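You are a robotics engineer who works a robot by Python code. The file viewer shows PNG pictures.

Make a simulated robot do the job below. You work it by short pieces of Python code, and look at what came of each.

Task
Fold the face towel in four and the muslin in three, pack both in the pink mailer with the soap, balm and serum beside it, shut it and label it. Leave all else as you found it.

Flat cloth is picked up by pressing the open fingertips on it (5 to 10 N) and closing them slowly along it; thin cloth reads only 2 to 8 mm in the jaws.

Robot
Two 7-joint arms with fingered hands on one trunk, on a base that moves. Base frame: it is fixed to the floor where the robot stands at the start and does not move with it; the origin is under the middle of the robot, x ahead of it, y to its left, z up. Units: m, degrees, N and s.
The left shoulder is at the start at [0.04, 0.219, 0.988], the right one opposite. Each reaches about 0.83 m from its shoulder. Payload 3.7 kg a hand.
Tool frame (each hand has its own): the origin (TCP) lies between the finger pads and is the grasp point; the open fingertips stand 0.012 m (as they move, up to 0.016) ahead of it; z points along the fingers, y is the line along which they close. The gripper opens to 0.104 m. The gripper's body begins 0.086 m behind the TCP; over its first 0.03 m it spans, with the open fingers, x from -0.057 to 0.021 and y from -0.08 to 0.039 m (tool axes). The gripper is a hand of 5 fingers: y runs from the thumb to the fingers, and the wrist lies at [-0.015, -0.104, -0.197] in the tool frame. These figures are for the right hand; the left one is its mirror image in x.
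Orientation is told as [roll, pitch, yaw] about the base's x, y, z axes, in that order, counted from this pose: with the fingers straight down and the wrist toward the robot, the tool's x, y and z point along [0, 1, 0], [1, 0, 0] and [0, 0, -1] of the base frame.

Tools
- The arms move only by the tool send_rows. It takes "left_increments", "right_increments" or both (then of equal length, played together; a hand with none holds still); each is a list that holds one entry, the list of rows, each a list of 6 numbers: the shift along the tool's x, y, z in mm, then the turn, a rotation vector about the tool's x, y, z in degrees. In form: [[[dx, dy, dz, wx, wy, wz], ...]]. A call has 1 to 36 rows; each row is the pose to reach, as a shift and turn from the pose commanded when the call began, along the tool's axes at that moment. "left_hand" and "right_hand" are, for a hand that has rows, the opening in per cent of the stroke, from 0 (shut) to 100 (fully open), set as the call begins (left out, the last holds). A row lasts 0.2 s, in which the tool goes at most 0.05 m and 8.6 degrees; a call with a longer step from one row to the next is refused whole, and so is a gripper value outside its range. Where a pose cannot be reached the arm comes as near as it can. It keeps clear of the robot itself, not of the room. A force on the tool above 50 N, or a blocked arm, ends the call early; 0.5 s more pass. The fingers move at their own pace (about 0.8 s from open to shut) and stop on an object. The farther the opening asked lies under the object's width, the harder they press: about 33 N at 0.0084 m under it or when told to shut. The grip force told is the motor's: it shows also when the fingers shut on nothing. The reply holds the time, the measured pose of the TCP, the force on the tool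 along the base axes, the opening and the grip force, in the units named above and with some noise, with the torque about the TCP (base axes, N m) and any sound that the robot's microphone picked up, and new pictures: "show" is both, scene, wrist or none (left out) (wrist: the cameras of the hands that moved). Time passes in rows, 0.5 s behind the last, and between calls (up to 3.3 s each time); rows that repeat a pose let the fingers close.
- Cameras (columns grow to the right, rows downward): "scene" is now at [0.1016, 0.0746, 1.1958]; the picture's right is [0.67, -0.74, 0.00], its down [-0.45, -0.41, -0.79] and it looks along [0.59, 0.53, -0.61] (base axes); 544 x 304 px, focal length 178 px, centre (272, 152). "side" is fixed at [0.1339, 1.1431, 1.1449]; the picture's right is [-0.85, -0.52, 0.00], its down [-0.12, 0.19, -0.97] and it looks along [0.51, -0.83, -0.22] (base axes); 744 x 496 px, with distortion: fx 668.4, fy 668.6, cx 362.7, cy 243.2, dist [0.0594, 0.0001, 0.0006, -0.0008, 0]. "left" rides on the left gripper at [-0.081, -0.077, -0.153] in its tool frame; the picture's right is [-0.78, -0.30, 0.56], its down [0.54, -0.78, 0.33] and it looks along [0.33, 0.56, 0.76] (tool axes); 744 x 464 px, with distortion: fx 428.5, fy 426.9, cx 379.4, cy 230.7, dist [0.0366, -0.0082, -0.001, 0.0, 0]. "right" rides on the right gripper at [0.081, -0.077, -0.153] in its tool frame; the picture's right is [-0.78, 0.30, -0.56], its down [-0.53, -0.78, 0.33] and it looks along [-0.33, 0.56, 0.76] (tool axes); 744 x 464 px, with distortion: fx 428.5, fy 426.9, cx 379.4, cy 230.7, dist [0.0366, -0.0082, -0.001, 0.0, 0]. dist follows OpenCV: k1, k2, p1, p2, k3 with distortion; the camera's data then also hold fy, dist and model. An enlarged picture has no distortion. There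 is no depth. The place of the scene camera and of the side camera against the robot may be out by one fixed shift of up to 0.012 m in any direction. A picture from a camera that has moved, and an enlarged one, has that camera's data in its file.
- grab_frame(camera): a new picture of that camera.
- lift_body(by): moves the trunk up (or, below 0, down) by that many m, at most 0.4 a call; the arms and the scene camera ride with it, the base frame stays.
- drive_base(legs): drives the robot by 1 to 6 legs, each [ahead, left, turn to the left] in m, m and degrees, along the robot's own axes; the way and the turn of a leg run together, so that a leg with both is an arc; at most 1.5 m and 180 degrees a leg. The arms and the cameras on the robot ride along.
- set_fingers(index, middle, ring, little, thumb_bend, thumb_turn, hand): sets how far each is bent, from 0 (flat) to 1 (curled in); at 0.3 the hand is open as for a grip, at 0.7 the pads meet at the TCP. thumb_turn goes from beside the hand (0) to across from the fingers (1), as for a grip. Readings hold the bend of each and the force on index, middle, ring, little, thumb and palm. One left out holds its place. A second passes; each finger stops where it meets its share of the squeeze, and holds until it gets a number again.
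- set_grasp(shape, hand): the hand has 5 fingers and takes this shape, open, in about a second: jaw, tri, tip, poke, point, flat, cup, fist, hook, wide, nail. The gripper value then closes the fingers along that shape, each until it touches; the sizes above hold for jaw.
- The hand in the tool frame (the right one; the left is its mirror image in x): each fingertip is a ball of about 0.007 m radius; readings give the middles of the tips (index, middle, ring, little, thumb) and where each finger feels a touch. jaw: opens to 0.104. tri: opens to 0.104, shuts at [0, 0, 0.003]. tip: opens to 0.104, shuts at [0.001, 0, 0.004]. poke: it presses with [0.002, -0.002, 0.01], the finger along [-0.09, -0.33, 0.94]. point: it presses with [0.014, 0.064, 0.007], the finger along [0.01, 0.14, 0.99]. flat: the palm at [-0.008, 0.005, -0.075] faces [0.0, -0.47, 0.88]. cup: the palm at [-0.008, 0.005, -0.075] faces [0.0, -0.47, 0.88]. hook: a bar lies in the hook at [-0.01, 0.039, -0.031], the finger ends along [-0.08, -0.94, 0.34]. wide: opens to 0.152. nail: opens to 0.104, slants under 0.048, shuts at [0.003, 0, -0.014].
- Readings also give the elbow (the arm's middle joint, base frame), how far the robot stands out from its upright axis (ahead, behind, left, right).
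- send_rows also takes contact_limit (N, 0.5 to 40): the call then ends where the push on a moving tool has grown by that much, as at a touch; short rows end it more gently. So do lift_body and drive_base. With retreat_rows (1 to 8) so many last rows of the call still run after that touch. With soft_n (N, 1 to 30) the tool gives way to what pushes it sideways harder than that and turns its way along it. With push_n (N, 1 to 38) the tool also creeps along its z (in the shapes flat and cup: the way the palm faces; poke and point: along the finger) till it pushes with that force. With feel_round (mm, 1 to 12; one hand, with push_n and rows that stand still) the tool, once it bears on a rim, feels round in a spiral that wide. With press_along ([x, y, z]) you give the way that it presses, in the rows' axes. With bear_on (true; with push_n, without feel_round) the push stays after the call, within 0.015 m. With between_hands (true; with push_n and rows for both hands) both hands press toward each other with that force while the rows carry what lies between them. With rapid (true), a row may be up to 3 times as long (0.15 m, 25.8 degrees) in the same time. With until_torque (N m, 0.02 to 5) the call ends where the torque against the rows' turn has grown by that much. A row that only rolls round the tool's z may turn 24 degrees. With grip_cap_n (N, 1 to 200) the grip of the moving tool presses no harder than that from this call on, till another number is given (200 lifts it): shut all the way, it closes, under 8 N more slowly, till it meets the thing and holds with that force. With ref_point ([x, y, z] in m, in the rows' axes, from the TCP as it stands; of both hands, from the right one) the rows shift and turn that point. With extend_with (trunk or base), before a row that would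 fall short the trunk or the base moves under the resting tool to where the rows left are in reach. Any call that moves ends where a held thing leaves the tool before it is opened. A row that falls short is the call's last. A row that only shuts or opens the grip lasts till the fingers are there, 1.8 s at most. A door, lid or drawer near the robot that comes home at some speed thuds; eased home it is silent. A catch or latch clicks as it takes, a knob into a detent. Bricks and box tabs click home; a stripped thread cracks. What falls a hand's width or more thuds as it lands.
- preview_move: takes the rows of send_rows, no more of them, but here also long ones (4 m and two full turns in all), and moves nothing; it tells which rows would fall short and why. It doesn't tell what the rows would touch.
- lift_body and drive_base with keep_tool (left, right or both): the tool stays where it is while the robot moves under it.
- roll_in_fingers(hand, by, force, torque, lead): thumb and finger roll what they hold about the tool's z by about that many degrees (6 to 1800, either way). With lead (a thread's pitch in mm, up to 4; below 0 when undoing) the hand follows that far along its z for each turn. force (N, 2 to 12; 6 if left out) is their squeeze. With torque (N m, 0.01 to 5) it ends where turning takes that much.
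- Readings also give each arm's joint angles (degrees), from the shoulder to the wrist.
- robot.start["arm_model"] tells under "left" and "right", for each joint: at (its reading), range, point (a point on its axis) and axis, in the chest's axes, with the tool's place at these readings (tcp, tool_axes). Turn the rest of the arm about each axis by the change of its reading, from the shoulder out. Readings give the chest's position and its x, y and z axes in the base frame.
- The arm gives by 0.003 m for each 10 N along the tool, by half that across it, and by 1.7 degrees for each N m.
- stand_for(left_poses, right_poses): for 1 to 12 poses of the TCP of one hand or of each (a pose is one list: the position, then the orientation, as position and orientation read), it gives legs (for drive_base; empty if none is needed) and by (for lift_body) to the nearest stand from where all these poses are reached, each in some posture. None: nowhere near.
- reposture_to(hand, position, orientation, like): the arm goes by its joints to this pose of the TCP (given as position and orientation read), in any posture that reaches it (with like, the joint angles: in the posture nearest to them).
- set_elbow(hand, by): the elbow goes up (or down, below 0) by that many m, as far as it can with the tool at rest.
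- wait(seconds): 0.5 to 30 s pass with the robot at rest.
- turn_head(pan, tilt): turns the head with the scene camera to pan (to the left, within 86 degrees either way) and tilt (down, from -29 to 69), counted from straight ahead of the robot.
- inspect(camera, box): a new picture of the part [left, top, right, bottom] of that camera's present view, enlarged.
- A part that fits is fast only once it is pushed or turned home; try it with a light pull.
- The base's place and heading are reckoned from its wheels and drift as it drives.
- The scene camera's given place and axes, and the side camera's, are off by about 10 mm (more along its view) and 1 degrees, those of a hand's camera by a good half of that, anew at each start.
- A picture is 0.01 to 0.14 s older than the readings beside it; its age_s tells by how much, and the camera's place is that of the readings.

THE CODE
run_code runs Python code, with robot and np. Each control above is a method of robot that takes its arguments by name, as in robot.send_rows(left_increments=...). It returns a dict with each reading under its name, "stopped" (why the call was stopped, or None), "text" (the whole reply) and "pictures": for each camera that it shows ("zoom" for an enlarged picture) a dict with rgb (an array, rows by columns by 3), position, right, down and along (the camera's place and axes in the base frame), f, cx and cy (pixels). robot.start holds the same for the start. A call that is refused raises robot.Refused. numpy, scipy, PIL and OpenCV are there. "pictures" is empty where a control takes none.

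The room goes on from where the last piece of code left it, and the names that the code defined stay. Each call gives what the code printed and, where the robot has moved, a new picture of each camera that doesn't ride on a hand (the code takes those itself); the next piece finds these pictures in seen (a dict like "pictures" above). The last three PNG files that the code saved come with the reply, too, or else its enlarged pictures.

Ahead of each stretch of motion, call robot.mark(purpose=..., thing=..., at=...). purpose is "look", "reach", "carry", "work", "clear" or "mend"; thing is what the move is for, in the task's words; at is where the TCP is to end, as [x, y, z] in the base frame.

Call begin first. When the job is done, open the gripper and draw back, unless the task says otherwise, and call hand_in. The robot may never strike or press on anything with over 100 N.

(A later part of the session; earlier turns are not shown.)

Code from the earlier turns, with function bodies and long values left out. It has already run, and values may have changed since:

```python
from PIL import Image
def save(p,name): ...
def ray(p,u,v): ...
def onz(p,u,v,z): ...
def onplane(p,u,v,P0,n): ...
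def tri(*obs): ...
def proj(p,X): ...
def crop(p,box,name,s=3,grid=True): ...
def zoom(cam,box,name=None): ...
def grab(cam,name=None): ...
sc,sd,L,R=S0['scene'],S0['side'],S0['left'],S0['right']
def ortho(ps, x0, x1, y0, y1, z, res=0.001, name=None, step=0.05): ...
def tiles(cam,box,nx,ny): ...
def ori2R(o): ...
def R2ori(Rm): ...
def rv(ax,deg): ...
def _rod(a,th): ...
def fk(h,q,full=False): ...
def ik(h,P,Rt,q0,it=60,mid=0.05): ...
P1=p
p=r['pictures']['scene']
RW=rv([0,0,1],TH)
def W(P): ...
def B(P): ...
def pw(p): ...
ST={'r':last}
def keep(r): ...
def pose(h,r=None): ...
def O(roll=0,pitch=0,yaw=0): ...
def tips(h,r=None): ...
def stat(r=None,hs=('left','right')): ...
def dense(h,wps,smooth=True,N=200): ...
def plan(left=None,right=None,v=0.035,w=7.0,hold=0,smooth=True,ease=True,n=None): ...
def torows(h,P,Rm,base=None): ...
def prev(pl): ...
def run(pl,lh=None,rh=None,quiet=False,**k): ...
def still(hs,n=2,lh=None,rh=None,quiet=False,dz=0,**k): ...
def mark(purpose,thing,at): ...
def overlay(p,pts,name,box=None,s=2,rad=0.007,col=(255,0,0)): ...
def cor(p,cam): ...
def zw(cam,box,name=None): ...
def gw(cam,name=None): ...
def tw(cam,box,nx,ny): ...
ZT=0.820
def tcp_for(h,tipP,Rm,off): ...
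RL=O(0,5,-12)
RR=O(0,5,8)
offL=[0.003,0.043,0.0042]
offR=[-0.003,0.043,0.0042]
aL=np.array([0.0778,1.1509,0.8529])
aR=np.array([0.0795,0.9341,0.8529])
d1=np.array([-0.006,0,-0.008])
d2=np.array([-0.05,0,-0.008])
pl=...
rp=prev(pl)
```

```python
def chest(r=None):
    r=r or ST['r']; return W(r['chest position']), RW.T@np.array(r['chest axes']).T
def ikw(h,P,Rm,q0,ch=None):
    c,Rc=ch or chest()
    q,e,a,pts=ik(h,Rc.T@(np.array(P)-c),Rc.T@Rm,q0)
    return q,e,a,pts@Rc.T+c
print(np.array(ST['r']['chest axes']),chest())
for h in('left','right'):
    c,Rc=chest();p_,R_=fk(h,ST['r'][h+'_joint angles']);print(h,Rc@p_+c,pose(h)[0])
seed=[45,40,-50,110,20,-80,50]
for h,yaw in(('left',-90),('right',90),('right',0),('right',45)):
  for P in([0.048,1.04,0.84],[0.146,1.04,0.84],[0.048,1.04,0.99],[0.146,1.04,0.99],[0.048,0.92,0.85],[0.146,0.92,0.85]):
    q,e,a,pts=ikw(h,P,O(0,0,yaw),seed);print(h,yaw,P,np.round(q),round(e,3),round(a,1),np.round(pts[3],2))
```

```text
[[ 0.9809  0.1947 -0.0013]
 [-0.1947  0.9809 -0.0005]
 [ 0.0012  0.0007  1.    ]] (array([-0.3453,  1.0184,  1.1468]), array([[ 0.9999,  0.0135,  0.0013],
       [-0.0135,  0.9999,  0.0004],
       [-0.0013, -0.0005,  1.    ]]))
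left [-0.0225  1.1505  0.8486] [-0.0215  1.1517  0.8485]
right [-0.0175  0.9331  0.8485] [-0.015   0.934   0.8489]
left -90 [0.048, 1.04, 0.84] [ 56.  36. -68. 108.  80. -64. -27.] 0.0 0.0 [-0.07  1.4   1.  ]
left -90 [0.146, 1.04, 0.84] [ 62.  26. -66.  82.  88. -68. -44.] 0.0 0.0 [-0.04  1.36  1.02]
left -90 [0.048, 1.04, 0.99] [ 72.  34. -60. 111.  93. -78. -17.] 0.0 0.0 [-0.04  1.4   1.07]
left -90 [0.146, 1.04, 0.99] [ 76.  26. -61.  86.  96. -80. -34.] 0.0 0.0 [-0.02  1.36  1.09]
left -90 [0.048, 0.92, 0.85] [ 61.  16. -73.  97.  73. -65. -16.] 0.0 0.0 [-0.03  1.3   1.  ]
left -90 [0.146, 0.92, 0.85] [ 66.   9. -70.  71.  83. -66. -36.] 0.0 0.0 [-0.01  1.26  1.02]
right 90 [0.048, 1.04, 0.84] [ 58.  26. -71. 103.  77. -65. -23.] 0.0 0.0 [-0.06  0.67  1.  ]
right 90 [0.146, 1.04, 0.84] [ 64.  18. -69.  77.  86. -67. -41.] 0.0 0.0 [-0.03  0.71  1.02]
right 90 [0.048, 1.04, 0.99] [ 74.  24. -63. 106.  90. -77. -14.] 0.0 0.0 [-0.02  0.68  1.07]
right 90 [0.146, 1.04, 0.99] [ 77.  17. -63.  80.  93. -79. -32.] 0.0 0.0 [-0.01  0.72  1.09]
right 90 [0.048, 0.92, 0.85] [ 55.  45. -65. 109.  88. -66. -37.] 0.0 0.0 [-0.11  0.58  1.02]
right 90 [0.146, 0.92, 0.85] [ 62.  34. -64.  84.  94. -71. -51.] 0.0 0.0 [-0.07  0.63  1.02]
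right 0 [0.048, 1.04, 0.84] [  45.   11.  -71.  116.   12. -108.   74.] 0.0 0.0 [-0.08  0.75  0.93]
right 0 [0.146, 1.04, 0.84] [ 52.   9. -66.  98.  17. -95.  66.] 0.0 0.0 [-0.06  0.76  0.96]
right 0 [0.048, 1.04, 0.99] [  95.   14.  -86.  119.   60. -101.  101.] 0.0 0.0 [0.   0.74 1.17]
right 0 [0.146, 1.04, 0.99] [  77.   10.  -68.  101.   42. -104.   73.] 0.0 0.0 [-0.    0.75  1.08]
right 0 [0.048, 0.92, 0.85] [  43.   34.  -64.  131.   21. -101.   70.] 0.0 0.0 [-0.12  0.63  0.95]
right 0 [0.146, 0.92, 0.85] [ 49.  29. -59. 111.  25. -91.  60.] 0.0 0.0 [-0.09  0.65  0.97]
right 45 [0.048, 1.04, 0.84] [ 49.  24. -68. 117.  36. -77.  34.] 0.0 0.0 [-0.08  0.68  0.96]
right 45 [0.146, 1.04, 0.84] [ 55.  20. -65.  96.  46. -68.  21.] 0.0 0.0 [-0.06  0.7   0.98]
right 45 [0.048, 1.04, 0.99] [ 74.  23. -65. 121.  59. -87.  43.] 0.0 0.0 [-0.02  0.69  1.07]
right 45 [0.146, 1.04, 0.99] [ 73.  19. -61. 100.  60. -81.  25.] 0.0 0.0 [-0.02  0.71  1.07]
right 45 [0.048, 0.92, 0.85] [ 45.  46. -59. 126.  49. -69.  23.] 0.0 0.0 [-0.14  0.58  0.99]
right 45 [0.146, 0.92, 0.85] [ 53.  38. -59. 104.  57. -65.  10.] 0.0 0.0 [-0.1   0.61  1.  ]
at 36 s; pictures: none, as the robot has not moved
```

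```python
mark('reach','face towel',[0.146,1.04,0.88])
pl=plan(left=[([-0.015,1.155,0.885],O(0,7,-18)),([0.06,1.24,0.95],O(0,0,-65))],right=[([-0.012,0.932,0.885],RR),([0.02,0.92,0.97],O(0,5,15))],v=0.035)
rp=prev(pl)
if 'every row is in reach' in rp['text']:
    r=run(pl,lh=42,rh=42)
    q0=np.array(r['right_joint angles']);Pt=[0.048,1.0,0.95];Rt=O(0,0,85)
    q1,e,a,pts=ikw('right',Pt,Rt,seed);print(q1)
    c,Rc=chest()
    for t in np.linspace(0,1,11):
        p_,R_,pts,_=fk('right',q0+(q1-q0)*t,True);print(round(t,1),Rc@p_+c,'wrist',Rc@pts[5]+c,'elbow',Rc@pts[3]+c)
    T=tw('scene',[210,120,320,190],2,2)
    ortho(T,-0.03,0.26,0.85,1.23,ZT+.007,0.0005,'c.png')
```

```text
11 rows: every row is in reach
left fingertips at the last pose, as now bent (base frame): [[0.263, 1.182, 0.945], [0.277, 1.192, 0.945], [0.291, 1.202, 0.949], [0.304, 1.21, 0.962], [0.217, 1.254, 0.946]]
right fingertips at the last pose, as now bent (base frame): [[0.301, 0.923, 0.961], [0.309, 0.908, 0.961], [0.317, 0.894, 0.965], [0.327, 0.882, 0.978], [0.228, 0.88, 0.97]]
t 38.9 stopped: None
left [0.0607 1.2404 0.949 ] [  0.    0.  -65.3] F [-0.1  0.5  0.6] open 0.0431 grip 0.1 ff [0.1, 0.0, 0.0, 0.1, 0.0, 0.0] q [41.4, 63.0, -30.6, 118.4, 91.6, -76.8, -21.2]
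right [0.0174 0.9212 0.9679] [ 0.   5.1 15.2] F [-0.7  0.2  0.5] open 0.0431 grip 0.2 ff [0.1, 0.0, 0.1, 0.1, 0.0, 0.0] q [123.6, 38.2, -118.6, 137.2, -111.0, 62.3, -91.0]
  > left joints allow a turn about the tool's z of: [170.0, -160.0]
  > right joints allow a turn about the tool's z of: [300.0, -50.0]
[ 67.5985  32.4691 -62.628  111.8048  85.4047 -74.1711 -12.9554]
0.0 [0.0154 0.9208 0.9691] wrist [-0.0643  0.8833  1.1747] elbow [-0.0894  0.6117  1.283 ]
0.1 [-0.05    0.9956  0.9752] wrist [-0.0551  0.8937  1.1743] elbow [-0.076   0.6148  1.2633]
0.2 [-0.0897  1.0654  1.0271] wrist [-0.0457  0.9027  1.1742] elbow [-0.0644  0.6179  1.2423]
0.3 [-0.0861  1.1161  1.1031] wrist [-0.0358  0.91    1.1741] elbow [-0.0548  0.6208  1.2201]
0.4 [-0.0375  1.1387  1.1724] wrist [-0.0253  0.9154  1.1739] elbow [-0.0474  0.6237  1.197 ]
0.5 [0.0399 1.133  1.2069] wrist [-0.0139  0.9185  1.1732] elbow [-0.0422  0.6264  1.1731]
0.6 [0.1182 1.107  1.1921] wrist [-0.0017  0.9192  1.1716] elbow [-0.0393  0.6291  1.1487]
0.7 [0.1681 1.0731 1.1336] wrist [0.0114 0.9173 1.1687] elbow [-0.0387  0.6316  1.1239]
0.8 [0.1707 1.0423 1.0543] wrist [0.0252 0.9126 1.164 ] elbow [-0.0405  0.634   1.0991]
0.9 [0.1252 1.0192 0.9848] wrist [0.0395 0.905  1.1569] elbow [-0.0448  0.6363  1.0743]
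1.0 [0.048 1.    0.95 ] wrist [0.0539 0.8946 1.1472] elbow [-0.0514  0.6386  1.0499]
at 39 s; pictures: scene, side, c.png
```

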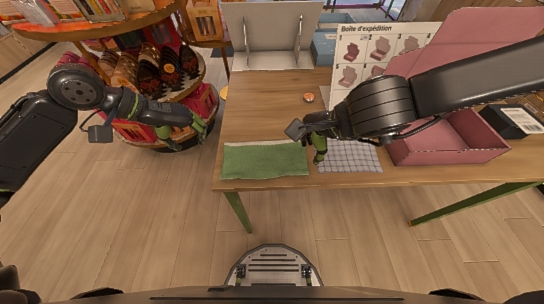

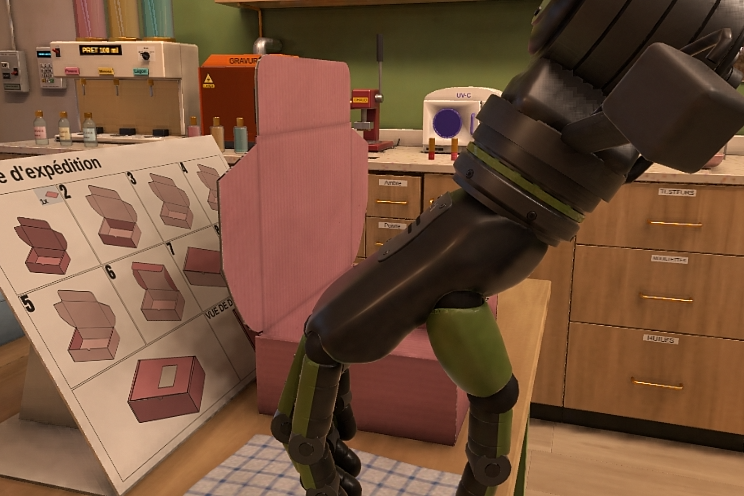

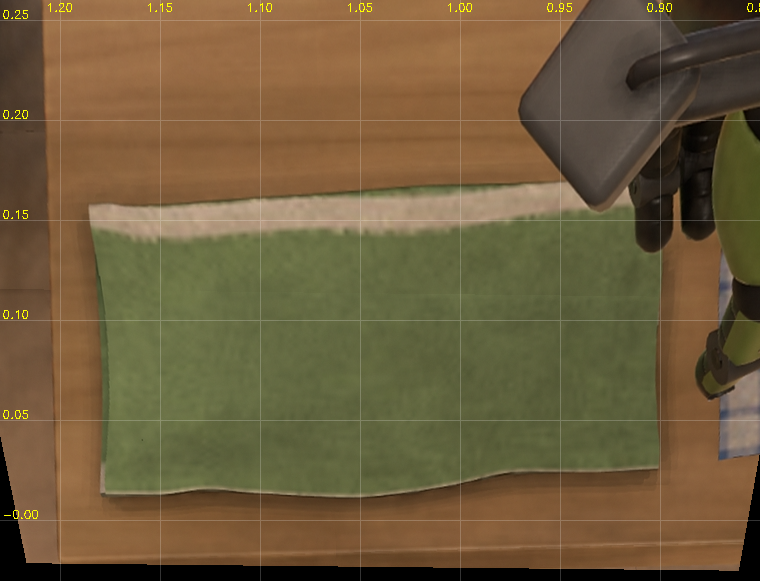

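```python
def repost(h,P,Rm,like):
    return keep(robot.reposture_to(hand=h,position=[float(x) for x in B(P)],orientation=[float(x) for x in R2ori(RW@Rm)],like=[float(x) for x in like]))
mark('reach','face towel',Pt)
try:
    r=repost('right',Pt,Rt,q1); stat(r)
except robot.Refused as e: print('refused',e)
```

```text
t 44.1 stopped: None
left [0.0605 1.2395 0.9489] [  0.    0.  -65.3] F [0.1 0.7 0.1] open 0.0431 grip 0.0 ff [0.0, 0.0, 0.1, 0.1, 0.1, 0.0] q [42.1, 63.4, -31.5, 118.5, 91.8, -76.2, -21.0]
right [0.0474 1.     0.9497] [ 0.1 -0.2 85. ] F [-0.5  0.  -0.7] open 0.0433 grip 0.0 ff [0.0, 0.0, 0.0, 0.0, 0.0, 0.0] q [66.7, 32.4, -61.4, 112.5, 84.9, -74.9, -12.7]
at 44 s; pictures: scene, side
```

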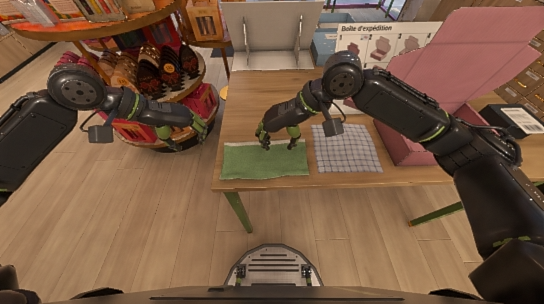

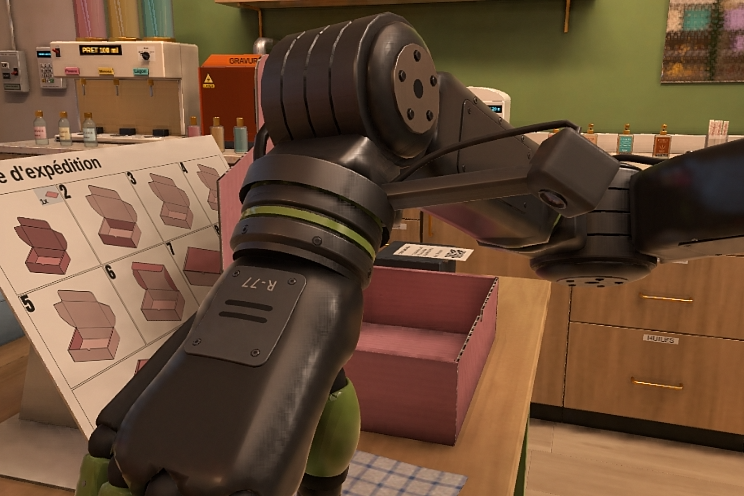

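```python
RL=O(0,-1.5,-88);RR=O(0,-1.5,90)
mark('reach','face towel',[0.047,1.0395,0.838])
pl=plan(left=[([0.14,1.14,0.92],O(0,-1,-84)),([0.147,1.048,0.875],RL),([0.147,1.0415,0.848],RL)],right=[([0.047,1.025,0.905],RR),([0.047,1.038,0.87],RR),([0.047,1.0395,0.848],RR)],v=0.03)
rp=prev(pl)
if 'every row is in reach' in rp['text']:
    r=run(pl)
    print(tips('left'),tips('right'))
    HL=gw('left');HR=gw('right')
    Image.fromarray(np.hstack([HL['rgb'],HR['rgb']])).save('a.png')
    Z=zw('scene',[205,110,325,200],'b.png')
```

```text
13 rows: every row is in reach
left fingertips at the last pose, as now bent (base frame): [[0.37, 1.014, 0.845], [0.387, 1.019, 0.845], [0.404, 1.022, 0.849], [0.418, 1.025, 0.861], [0.362, 1.073, 0.844]]
right fingertips at the last pose, as now bent (base frame): [[0.259, 1.049, 0.845], [0.275, 1.052, 0.845], [0.291, 1.056, 0.849], [0.305, 1.061, 0.861], [0.277, 0.992, 0.845]]
t 47.9 stopped: None
left [0.148  1.0414 0.8476] [ -0.1  -1.6 -87.7] F [ 0.   0.  -0.4] open 0.0431 grip 0.1 ff [0.0, 0.0, 0.0, 0.1, 0.1, 0.1] q [52.9, 22.9, -50.9, 84.3, 78.4, -76.5, -42.3]
right [0.0493 1.0378 0.8486] [ 0.  -1.2 89.7] F [0.  0.1 0.4] open 0.0433 grip 0.1 ff [0.0, 0.0, 0.0, 0.0, 0.1, 0.0] q [57.0, 26.9, -68.0, 104.7, 76.7, -66.2, -23.0]
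  > left joints allow a turn about the tool's z of: [130.0, -100.0]
  > right joints allow a turn about the tool's z of: [100.0, -90.0]
[[0.1432 1.0125 0.8439]
 [0.16   1.0124 0.8448]
 [0.1765 1.0124 0.8481]
 [0.1929 1.0118 0.8596]
 [0.147  1.0713 0.8433]] [[0.0434 1.0671 0.845 ]
 [0.0605 1.0667 0.845 ]
 [0.0761 1.0676 0.8491]
 [0.0917 1.0686 0.8613]
 [0.0488 1.0083 0.8456]]
at 48 s; pictures: scene, side, a.png, b.png
```

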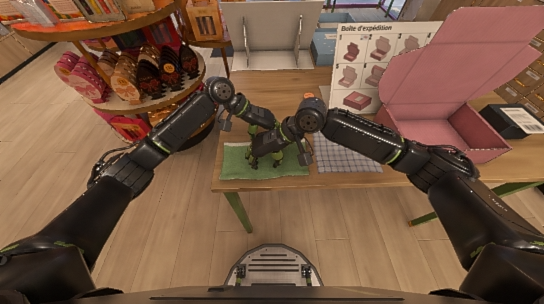

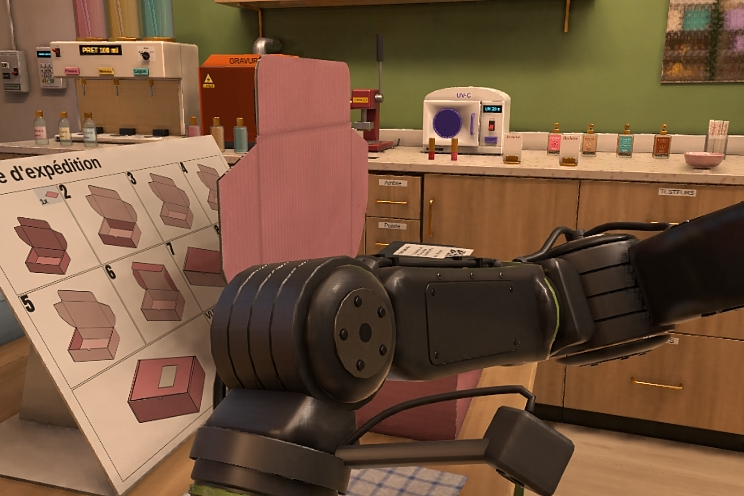

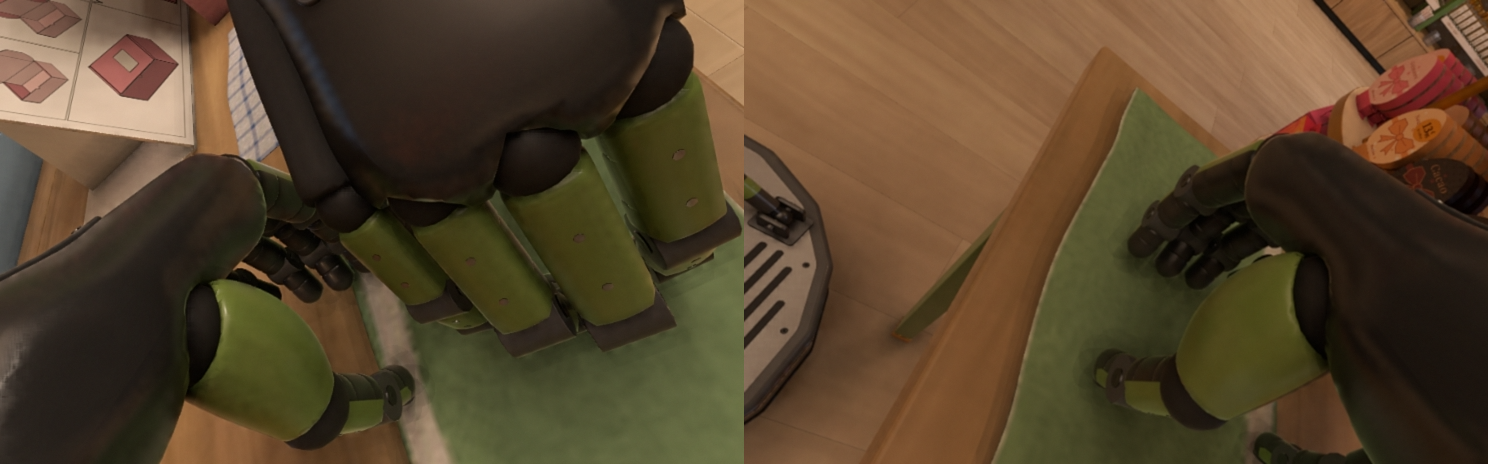

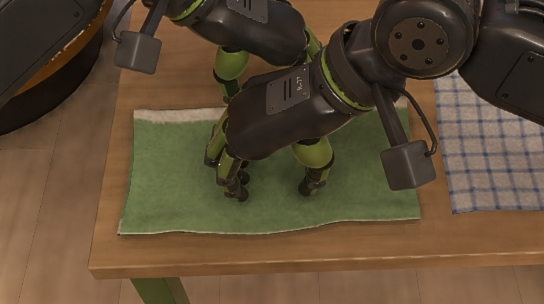

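```python
mark('work','face towel',[0.046,1.0395,0.838])
pl=plan(left=[([0.144,1.0415,0.841],RL)],right=[([0.046,1.0395,0.841],RR)],n=2,hold=5)
r=run(pl,push_n=7)
r=still(('left','right'),n=8,lh=0,rh=0,push_n=7,grip_cap_n=6)
print(r['left_fingertips'],r['right_fingertips'])
HL=gw('left');HR=gw('right')
Image.fromarray(np.hstack([HL['rgb'],HR['rgb']])).save('a.png')
Z=zw('scene',[215,125,315,190],'b.png')
```

```text
t 49.8 stopped: None
left [0.1455 1.0422 0.8357] [  0.2  -1.3 -88.5] F [-0.   1.2  6.5] open 0.0425 grip 0.1 ff [0.0, 0.1, 0.0, 0.0, 0.1, 0.0] q [51.8, 22.9, -51.3, 84.0, 77.9, -75.7, -43.6]
right [0.0458 1.0404 0.8364] [-0.3 -1.6 90.2] F [-0.4 -1.7  8.4] open 0.0421 grip 0.0 ff [0.1, 0.0, 0.0, 0.0, 0.0, 0.1] q [55.5, 26.6, -68.6, 103.9, 75.9, -64.8, -24.4]
  > left_mean force: [0.32, 0.99, 6.5]
  > right_mean force: [0.36, -1.28, 6.99]
  > left joints allow a turn about the tool's z of: [130.0, -100.0]
  > right joints allow a turn about the tool's z of: [100.0, -80.0]
t 51.9 stopped: None
left [0.1445 1.0405 0.8373] [  0.1  -1.4 -88.3] F [-1.   0.5  7. ] open 0.0066 grip 6.0 ff [0.1, 0.0, 0.0, 0.0, 0.0, 0.1] q [51.8, 22.8, -51.3, 84.3, 77.8, -75.7, -43.3]
right [0.0462 1.0414 0.8381] [-0.3 -2.  90.5] F [1.1 3.2 6.5] open 0.0002 grip 5.8 ff [0.1, 0.0, 0.0, 0.1, 0.0, 0.1] q [55.5, 26.6, -68.5, 103.9, 76.1, -64.6, -24.6]
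  > left_mean force: [-0.07, -0.59, 7.06]
  > right_mean force: [0.6, 0.49, 7.18]
  > left joints allow a turn about the tool's z of: [130.0, -100.0]
  > right joints allow a turn about the tool's z of: [100.0, -90.0]
[[-0.0064, 0.0034, 0.0041], [0.0108, 0.0034, 0.0042], [0.0281, -0.0012, 0.0008], [0.0432, -0.0003, -0.0118], [-0.0008, -0.0251, 0.0027]] [[0.0054, 0.0039, 0.0038], [-0.0101, 0.0041, 0.0043], [-0.0273, 0.0018, 0.0013], [-0.042, 0.0022, -0.0115], [-0.001, -0.0186, 0.0038]]
at 52 s; pictures: scene, side, a.png, b.png
```

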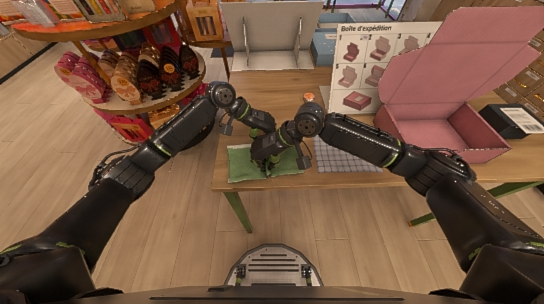

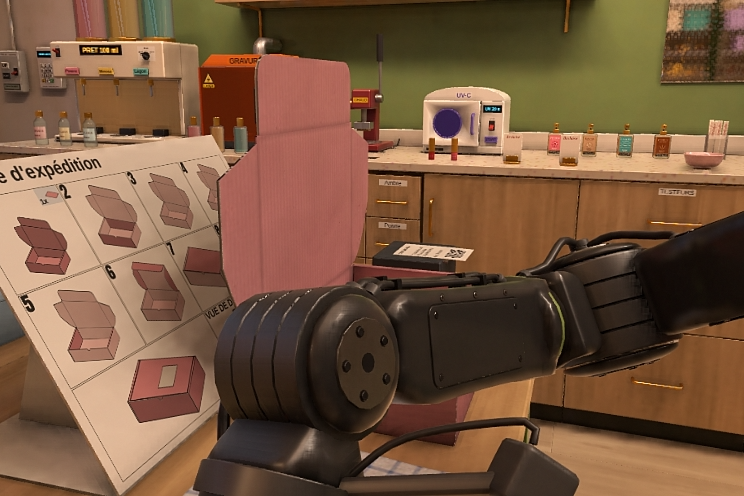

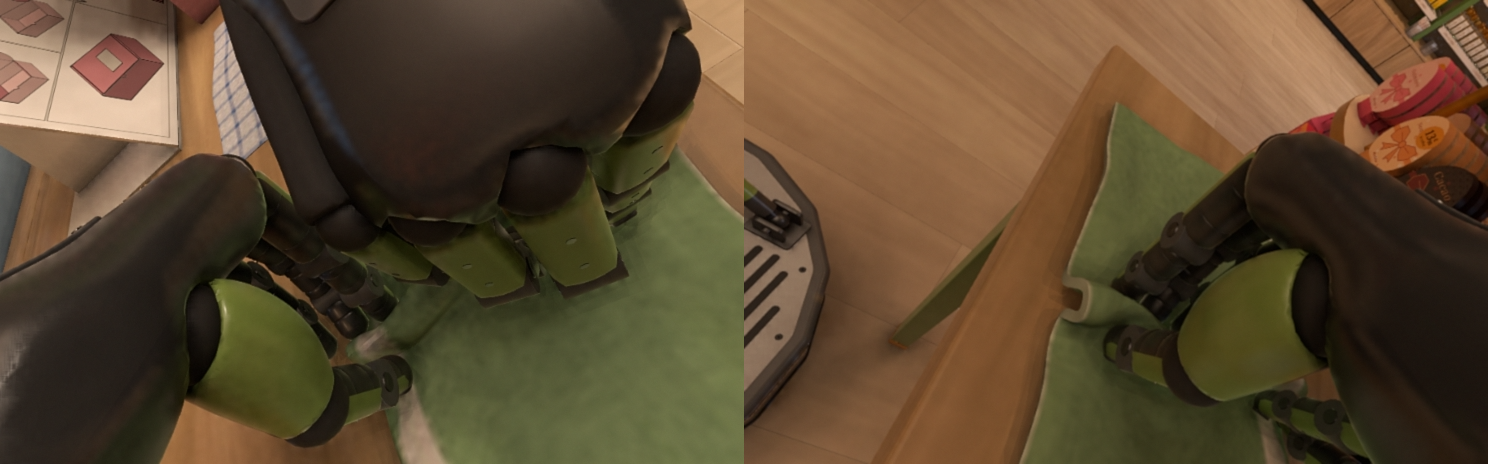

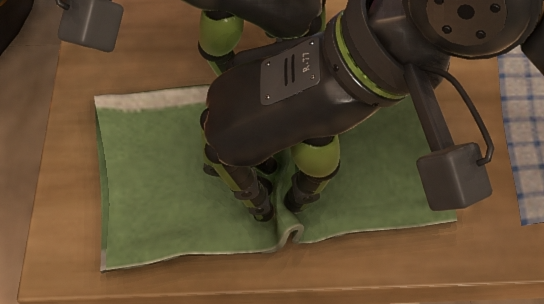

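```python
r=still(('left','right'),n=4,lh=0,rh=0,push_n=4,grip_cap_n=18)
print(r['left_fingertips'],r['right_fingertips'])
mark('work','face towel',[0.046,1.04,0.90])
pl=plan(left=[([0.145,1.041,0.885],RL)],right=[([0.046,1.040,0.885],RR)],v=0.015)
r=run(pl)
print(r['left_fingertips'],r['right_fingertips'])
HL=gw('left');HR=gw('right')
Image.fromarray(np.hstack([HL['rgb'],HR['rgb']])).save('a.png')
Z=zw('scene',[215,115,315,190],'b.png')
```

```text
t 53.6 stopped: None
left [0.1438 1.0415 0.8357] [  0.   -1.4 -88.3] F [-0.1  0.   2.4] open 0.0 grip 18.0 ff [0.0, 0.0, 0.0, 0.0, 0.1, 0.1] q [51.8, 22.9, -51.2, 84.4, 77.9, -75.8, -43.3]
right [0.0461 1.0418 0.8385] [-0.2 -1.9 90.4] F [1.2 0.3 3.8] open 0.0002 grip 18.6 ff [0.0, 0.0, 0.1, 0.0, 0.1, 0.0] q [55.5, 26.7, -68.5, 104.1, 76.1, -64.8, -24.5]
  > left_mean force: [-1.5, -0.37, 5.02]
  > right_mean force: [0.88, 0.86, 4.46]
  > left joints allow a turn about the tool's z of: [130.0, -100.0]
  > right joints allow a turn about the tool's z of: [100.0, -90.0]
[[-0.0061, 0.0018, 0.0046], [0.0124, 0.0006, 0.0049], [0.0281, -0.0012, 0.0008], [0.0432, -0.0003, -0.0118], [-0.0012, -0.0167, 0.0028]] [[0.0084, 0.0016, 0.0046], [-0.0125, 0.0029, 0.0052], [-0.0273, 0.0018, 0.0013], [-0.042, 0.0022, -0.0115], [-0.0022, -0.0145, 0.004]]
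t 55.3 stopped: None
left [0.1451 1.0409 0.8854] [ -0.   -1.4 -87.7] F [-3.1 -0.6  0.1] open 0.0 grip 18.0 ff [0.0, 0.1, 0.1, 0.0, 0.1, 0.0] q [55.9, 23.3, -49.5, 87.5, 79.6, -80.1, -38.1]
right [0.0458 1.0387 0.8809] [-0.  -1.2 89.9] F [ 1.5 -0.1  0.4] open 0.0002 grip 18.4 ff [0.0, 0.1, 0.1, 0.0, 0.0, 0.0] q [59.7, 26.9, -66.1, 107.1, 78.7, -69.3, -20.1]
  > left joints allow a turn about the tool's z of: [130.0, -100.0]
  > right joints allow a turn about the tool's z of: [170.0, -80.0]
[[-0.0082, 0.002, 0.0047], [0.0122, 0.0013, 0.0048], [0.0281, -0.0012, 0.0008], [0.0432, -0.0003, -0.0118], [-0.0012, -0.0167, 0.0028]] [[0.0055, 0.0026, 0.0045], [-0.0097, 0.0035, 0.0055], [-0.0273, 0.0018, 0.0013], [-0.042, 0.0022, -0.0115], [-0.0029, -0.015, 0.0043]]
at 56 s; pictures: scene, side, a.png, b.png
```

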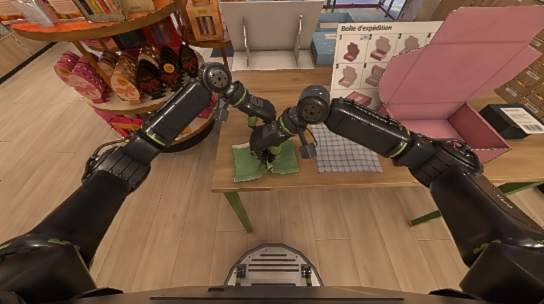

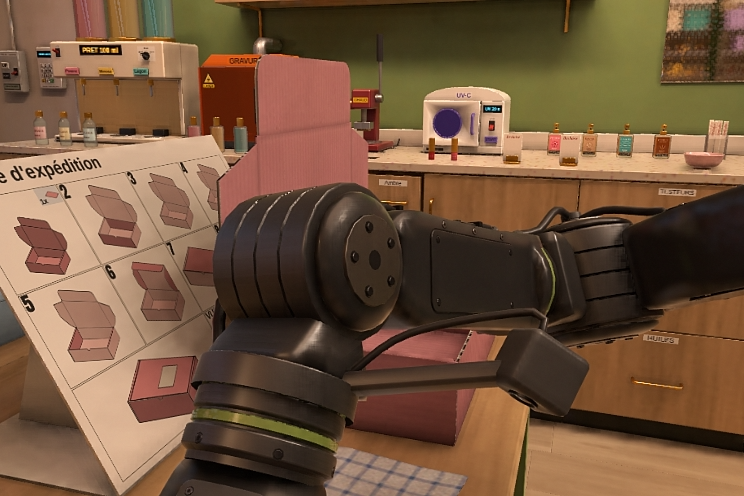

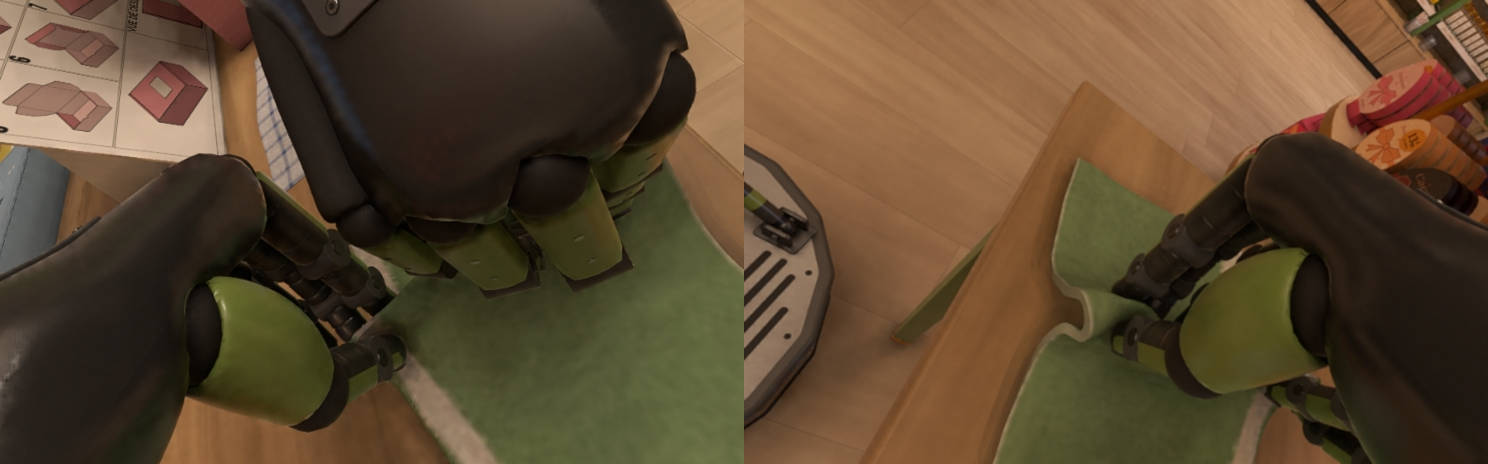

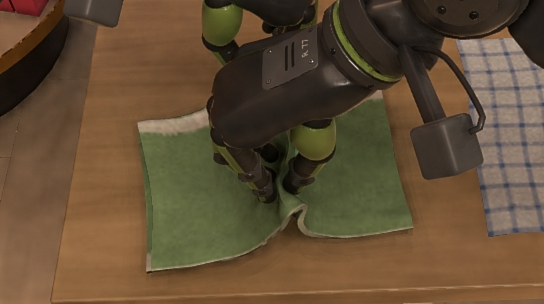

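```python
mark('work','face towel',[0.078,1.10,0.975])
pl=plan(left=[([0.158,1.06,0.94],RL),([0.174,1.101,0.975],RL)],right=[([0.061,1.06,0.94],RR),([0.077,1.10,0.975],RR)],v=0.018,hold=1)
rp=prev(pl)
if 'every row is in reach' in rp['text']:
    r=run(pl)
    HL=gw('left');HR=gw('right')
    Image.fromarray(np.hstack([HL['rgb'],HR['rgb']])).save('a.png')
    Z=zw('scene',[190,100,310,190],'b.png')
```

```text
11 rows: every row is in reach
left fingertips at the last pose, as now bent (base frame): [[0.375, 1.104, 0.97], [0.394, 1.11, 0.97], [0.409, 1.116, 0.973], [0.424, 1.118, 0.986], [0.376, 1.124, 0.971]]
right fingertips at the last pose, as now bent (base frame): [[0.281, 1.089, 0.972], [0.295, 1.092, 0.971], [0.313, 1.094, 0.975], [0.327, 1.098, 0.988], [0.292, 1.073, 0.971]]
t 58.8 stopped: None
left [0.1743 1.0997 0.9743] [ -0.1  -1.5 -88.1] F [-0.6 -0.1 -0.1] open 0.0 grip 17.8 ff [0.1, 0.1, 0.1, 0.0, 0.0, 0.1] q [65.5, 26.6, -43.6, 82.1, 87.7, -90.5, -41.4]
right [0.0771 1.0979 0.976 ] [ 0.1 -1.6 90. ] F [-0.1  1.6  0.1] open 0.0002 grip 17.9 ff [0.1, 0.0, 0.0, 0.0, 0.0, 0.0] q [72.0, 14.0, -62.5, 95.3, 84.3, -76.4, -16.2]
  > left joints allow a turn about the tool's z of: [110.0, -100.0]
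  > right joints allow a turn about the tool's z of: [190.0, -90.0]
at 59 s; pictures: scene, side, a.png, b.png
```

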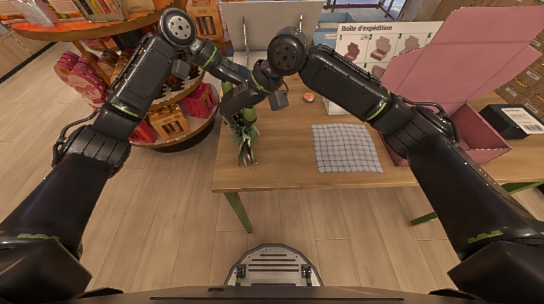

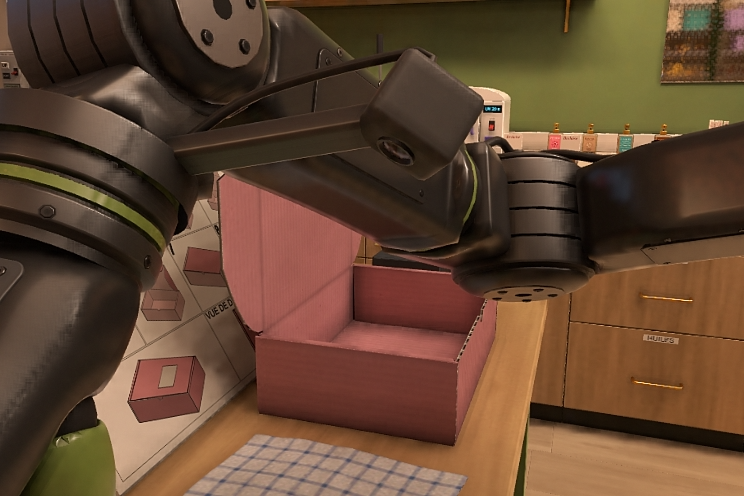

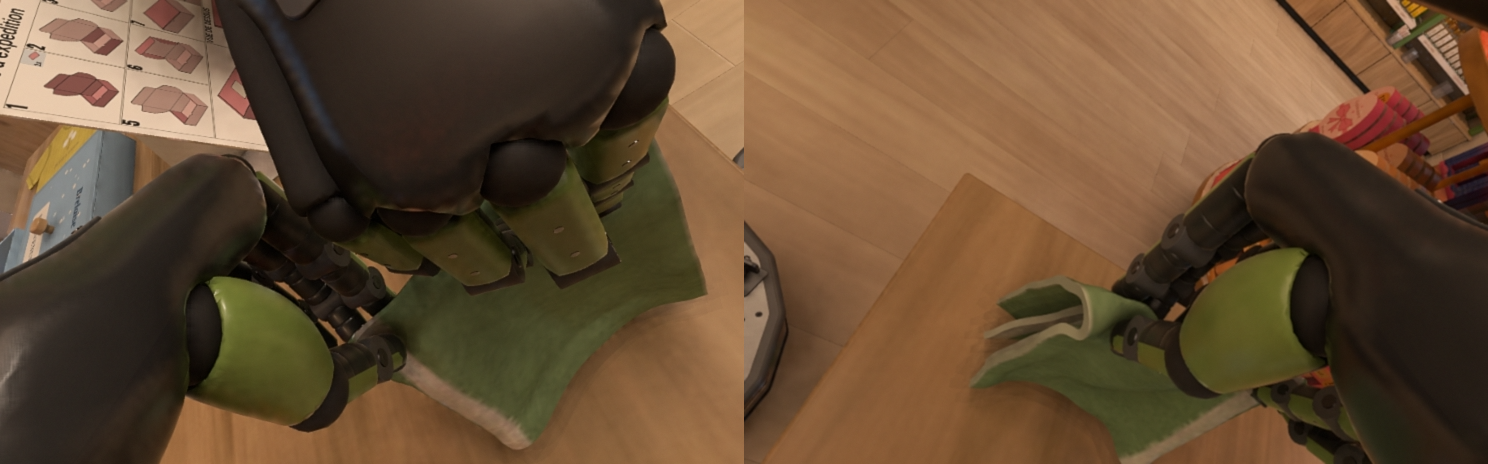

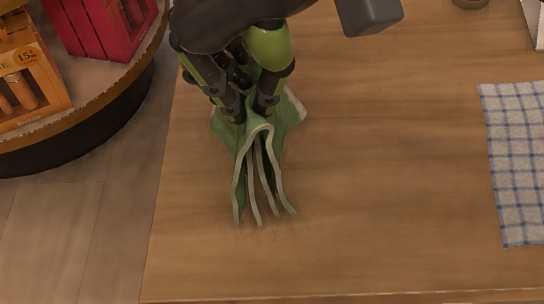

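```python
print(tri((Z,238,225),(HR,255,303)),tri((Z,260,226),(HR,239,336)),tri((Z,296,213),(HR,226,386)))
print(tri((Z,306,116),(HR,376,462)), tri((Z,238,225),(HL,706,295)), tri((Z,212,125),(HL,525,449)))
```

```text
(array([0.0503, 1.1184, 0.8407]), array([0.0009, 0.0009])) (array([0.0532, 1.0979, 0.8322]), array([0.0005, 0.0005])) (array([0.0566, 1.0634, 0.8501]), array([0.0002, 0.0002]))
(array([0.161 , 1.0567, 0.8654]), array([0.0006, 0.0006])) (array([0.0486, 1.1179, 0.842 ]), array([0.0008, 0.0008])) (array([0.1739, 1.1565, 0.8376]), array([0.0006, 0.0006]))
at 59 s; pictures: none, as the robot has not moved
```

```python
mark('work','face towel',[0.077,1.125,0.852])
def two(v,z,tilt,uR=0.077,du=0.097,dv=0.0):
    Rt=rv([1,0,0],-tilt)   # tilt>0: the hands' tops lean to the left
    return ([uR+du,v+dv,z],Rt@RL),([uR,v,z],Rt@RR)
path=[(1.02,0.978,0),(0.945,0.976,0),(0.965,0.958,0),(1.015,0.938,4),(1.065,0.902,10),(1.105,0.868,16),(1.125,0.851,20)]
wl,wr=zip(*[two(*q) for q in path])
pl=plan(left=list(wl),right=list(wr),v=0.017)
rp=prev(pl)
if 'every row is in reach' in rp['text']:
    r=run(pl)
    HL=gw('left');HR=gw('right')
    Image.fromarray(np.hstack([HL['rgb'],HR['rgb']])).save('a.png')
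    Z=zw('scene',[200,110,310,190],'b.png')
```

```text
33 rows: every row is in reach
left fingertips at the last pose, as now bent (base frame): [[0.37, 1.128, 0.848], [0.389, 1.133, 0.847], [0.404, 1.14, 0.849], [0.418, 1.146, 0.862], [0.372, 1.147, 0.842]]
right fingertips at the last pose, as now bent (base frame): [[0.275, 1.114, 0.846], [0.29, 1.117, 0.845], [0.308, 1.119, 0.85], [0.32, 1.128, 0.861], [0.287, 1.099, 0.852]]
t 66.1 stopped: None
left [0.1759 1.1249 0.8512] [ -0.9 -21.4 -87.9] F [ 0.3 -0.3  0.7] open 0.0 grip 17.5 ff [0.1, 0.1, 0.1, 0.0, 0.0, 0.0] q [44.2, 29.8, -34.2, 73.6, 98.3, -77.7, -68.3]
right [0.0768 1.1274 0.8499] [-0.  18.6 90.1] F [0.2 0.4 0.5] open 0.0002 grip 18.3 ff [0.1, 0.0, 0.1, 0.1, 0.0, 0.1] q [69.0, -0.4, -76.6, 78.0, 71.7, -80.4, -16.7]
  > left joints allow a turn about the tool's z of: [110.0, -100.0]
  > right joints allow a turn about the tool's z of: [120.0, -50.0]
at 66 s; pictures: scene, side, a.png, b.png
```

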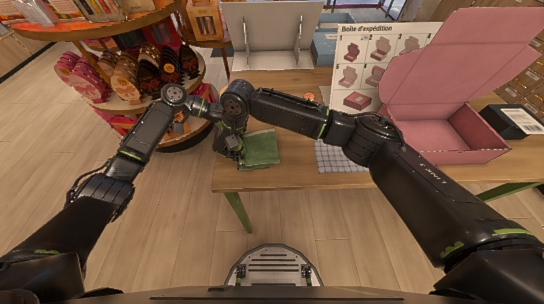

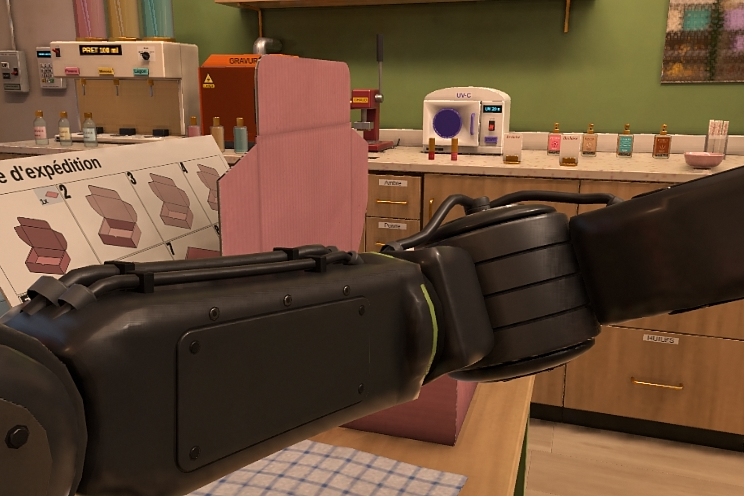

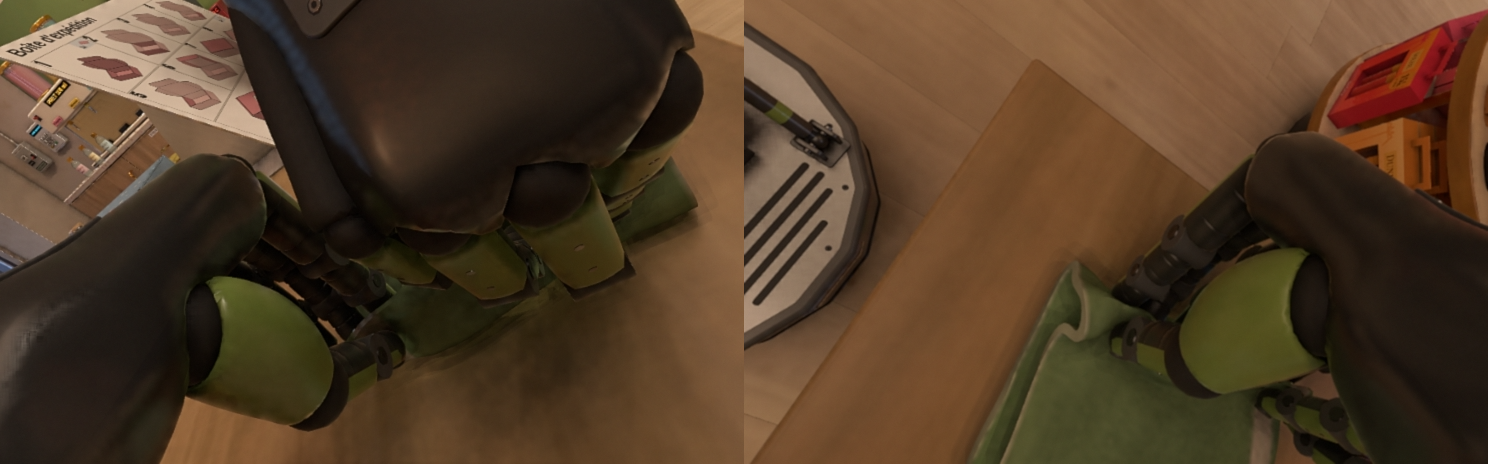

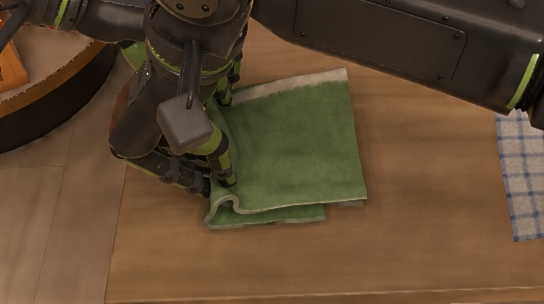

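```python
mark('clear','face towel',[0.077,1.05,0.93])
a,b=two(1.130,0.858,20)
r=run(plan(left=[a],right=[b],n=3,hold=1),lh=35,rh=35,quiet=True)
a,b=two(1.133,0.90,12)
pl=plan(left=[a,([0.19,1.16,0.96],O(0,0,-65))],right=[b,([0.07,0.93,0.97],O(0,0,65))],v=0.035)
rp=prev(pl)
if 'every row is in reach' in rp['text']:
    r=run(pl)
    T=tw('scene',[220,120,400,190],3,2)
    ortho(T,-0.03,0.30,0.6,1.23,ZT+.005,0.0006,'c.png')
    Z=zw('scene',[225,125,305,180],'b.png')
    HL=gw('left');HR=gw('right')
    Image.fromarray(np.hstack([HL['rgb'],HR['rgb']])).save('a.png')
```

```text
14 rows: every row is in reach
left fingertips at the last pose, as now bent (base frame): [[0.396, 1.146, 0.957], [0.409, 1.156, 0.957], [0.422, 1.166, 0.961], [0.435, 1.173, 0.973], [0.369, 1.192, 0.958]]
right fingertips at the last pose, as now bent (base frame): [[0.313, 0.946, 0.966], [0.33, 0.943, 0.967], [0.345, 0.939, 0.97], [0.361, 0.936, 0.982], [0.307, 0.894, 0.967]]
t 71.2 stopped: None
left [0.1905 1.1608 0.9598] [  0.   -0.2 -65.2] F [ 0.4 -0.9  0.5] open 0.0367 grip 0.1 ff [0.1, 0.0, 0.0, 0.0, 0.1, 0.0] q [61.1, 36.3, -42.0, 89.7, 80.0, -83.4, -24.4]
right [0.0689 0.9318 0.9697] [ 0.1  0.  64.9] F [ 0.6 -0.7 -0.1] open 0.0373 grip 0.0 ff [0.1, 0.1, 0.1, 0.0, 0.1, 0.1] q [64.4, 43.0, -54.1, 118.7, 79.8, -76.9, 2.3]
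  > left joints allow a turn about the tool's z of: [90.0, -210.0]
  > right joints allow a turn about the tool's z of: [190.0, -180.0]
at 71 s; pictures: scene, side, c.png, b.png, a.png
```

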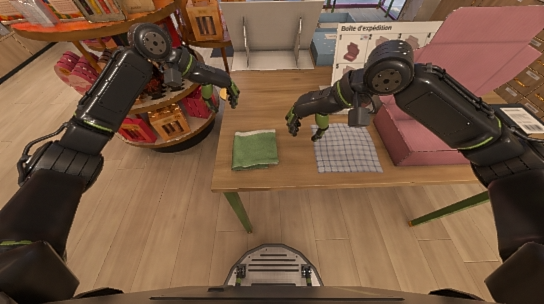

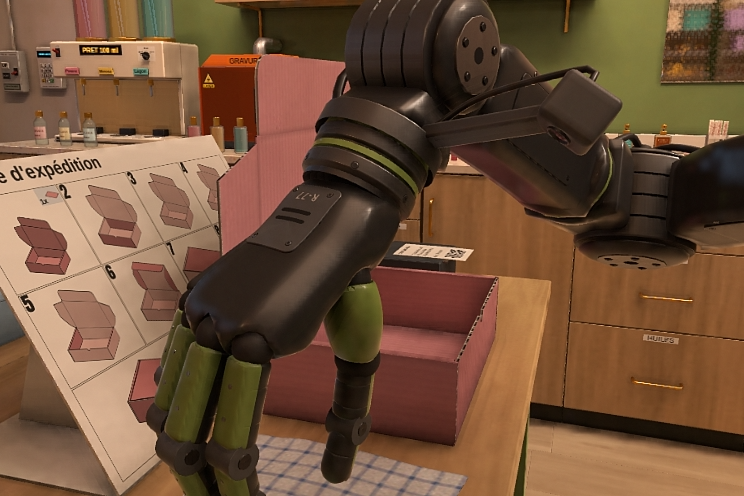

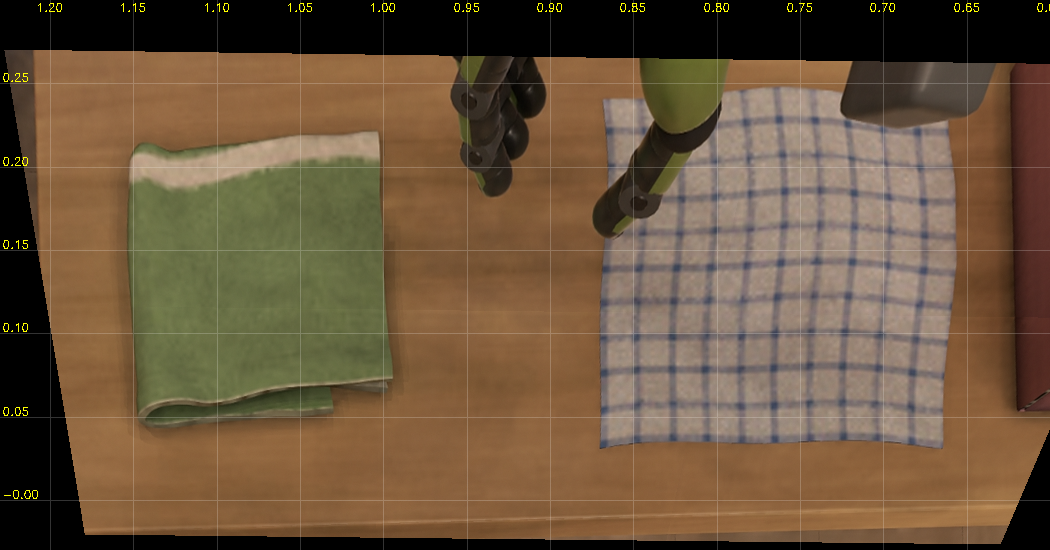

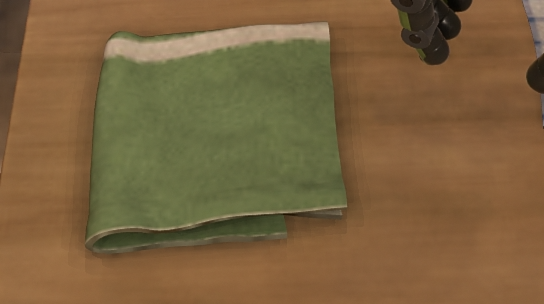

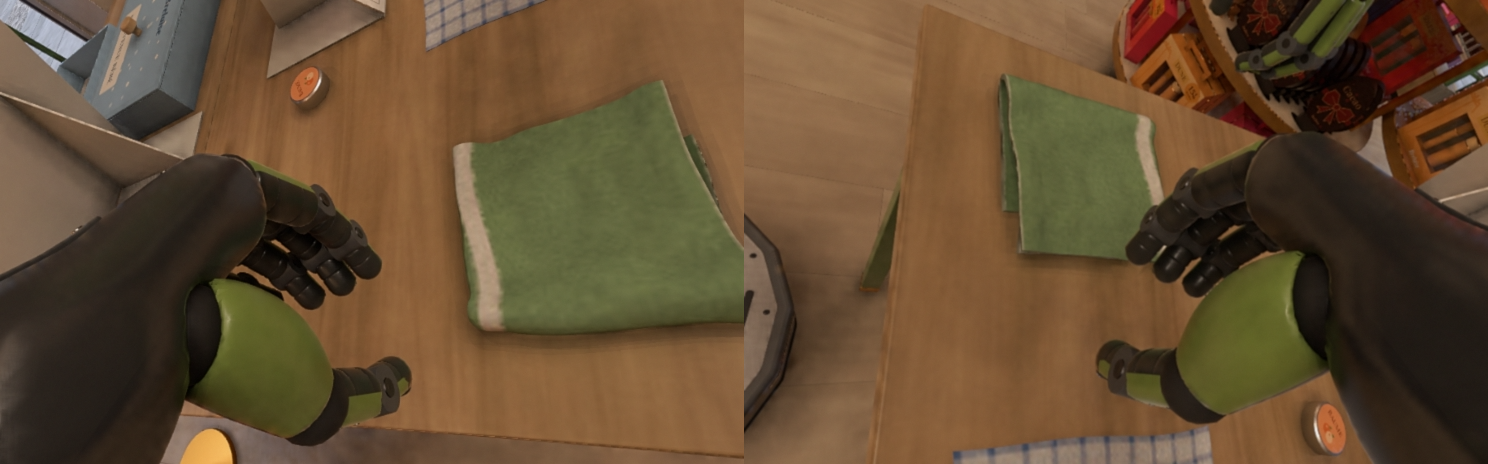

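```python
RL=O(0,-1.5,-32);RR=O(0,-1.5,28)
def twom(u,v,z,pit=0,dv=0.148):
    Rt=rv([0,1,0],pit); return ([u,v+dv,z],Rt@RL),([u,v,z],Rt@RR)
ql=ST['r']['left_joint angles'];qr=ST['r']['right_joint angles']
for q in[(0.105,0.697,0.835,0),(0.03,0.74,0.97,0),(0.17,0.74,0.90,0),(0.07,0.74,0.84,-30)]:
    a,b=twom(*q)
    ql,e,an,pts=ikw('left',*a,ql);print('L',np.round(ql),round(e,3),round(an,1),pts[3])
    qr,e,an,pts=ikw('right',*b,qr);print('R',np.round(qr),round(e,3),round(an,1),pts[3])
SDW=pw(sd);P1w=cor(P1,'scene');SCW=cor(sc,'scene')
P2w=cor(p,'scene') if False else None
crop(sd,[200,40,400,350],'a.png',3)
crop(P1,[0,0,200,180],'b.png',5)
```

```text
L [ 55.  -3. -72.  88.  24. -78.  48.] 0.0 0.0 [-0.0414  1.1962  0.9682]
R [ 36.  74. -50. 111.  70. -45.   6.] 0.0 0.0 [-0.2407  0.4949  1.0707]
L [ 77.   4. -75. 113.  45. -95.  68.] 0.0 0.0 [0.0091 1.2321 1.0787]
R [ 46.  86. -40. 134.  79. -59.  21.] 0.0 0.0 [-0.2767  0.4802  1.1331]
L [ 74.   5. -80.  85.  45. -71.  49.] 0.0 0.0 [0.0054 1.2396 1.0638]
R [ 49.  59. -46. 104.  68. -63.   7.] 0.0 0.0 [-0.1691  0.5297  1.0422]
L [ 54.   6. -95. 109. -12. -85.  67.] 0.0 0.0 [-0.0452  1.2469  0.9593]
R [-10.  77. -26. 129. -17. -26.  68.] 0.0 0.0 [-0.3074  0.4889  1.0655]
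at 71 s; pictures: a.png, b.png
```

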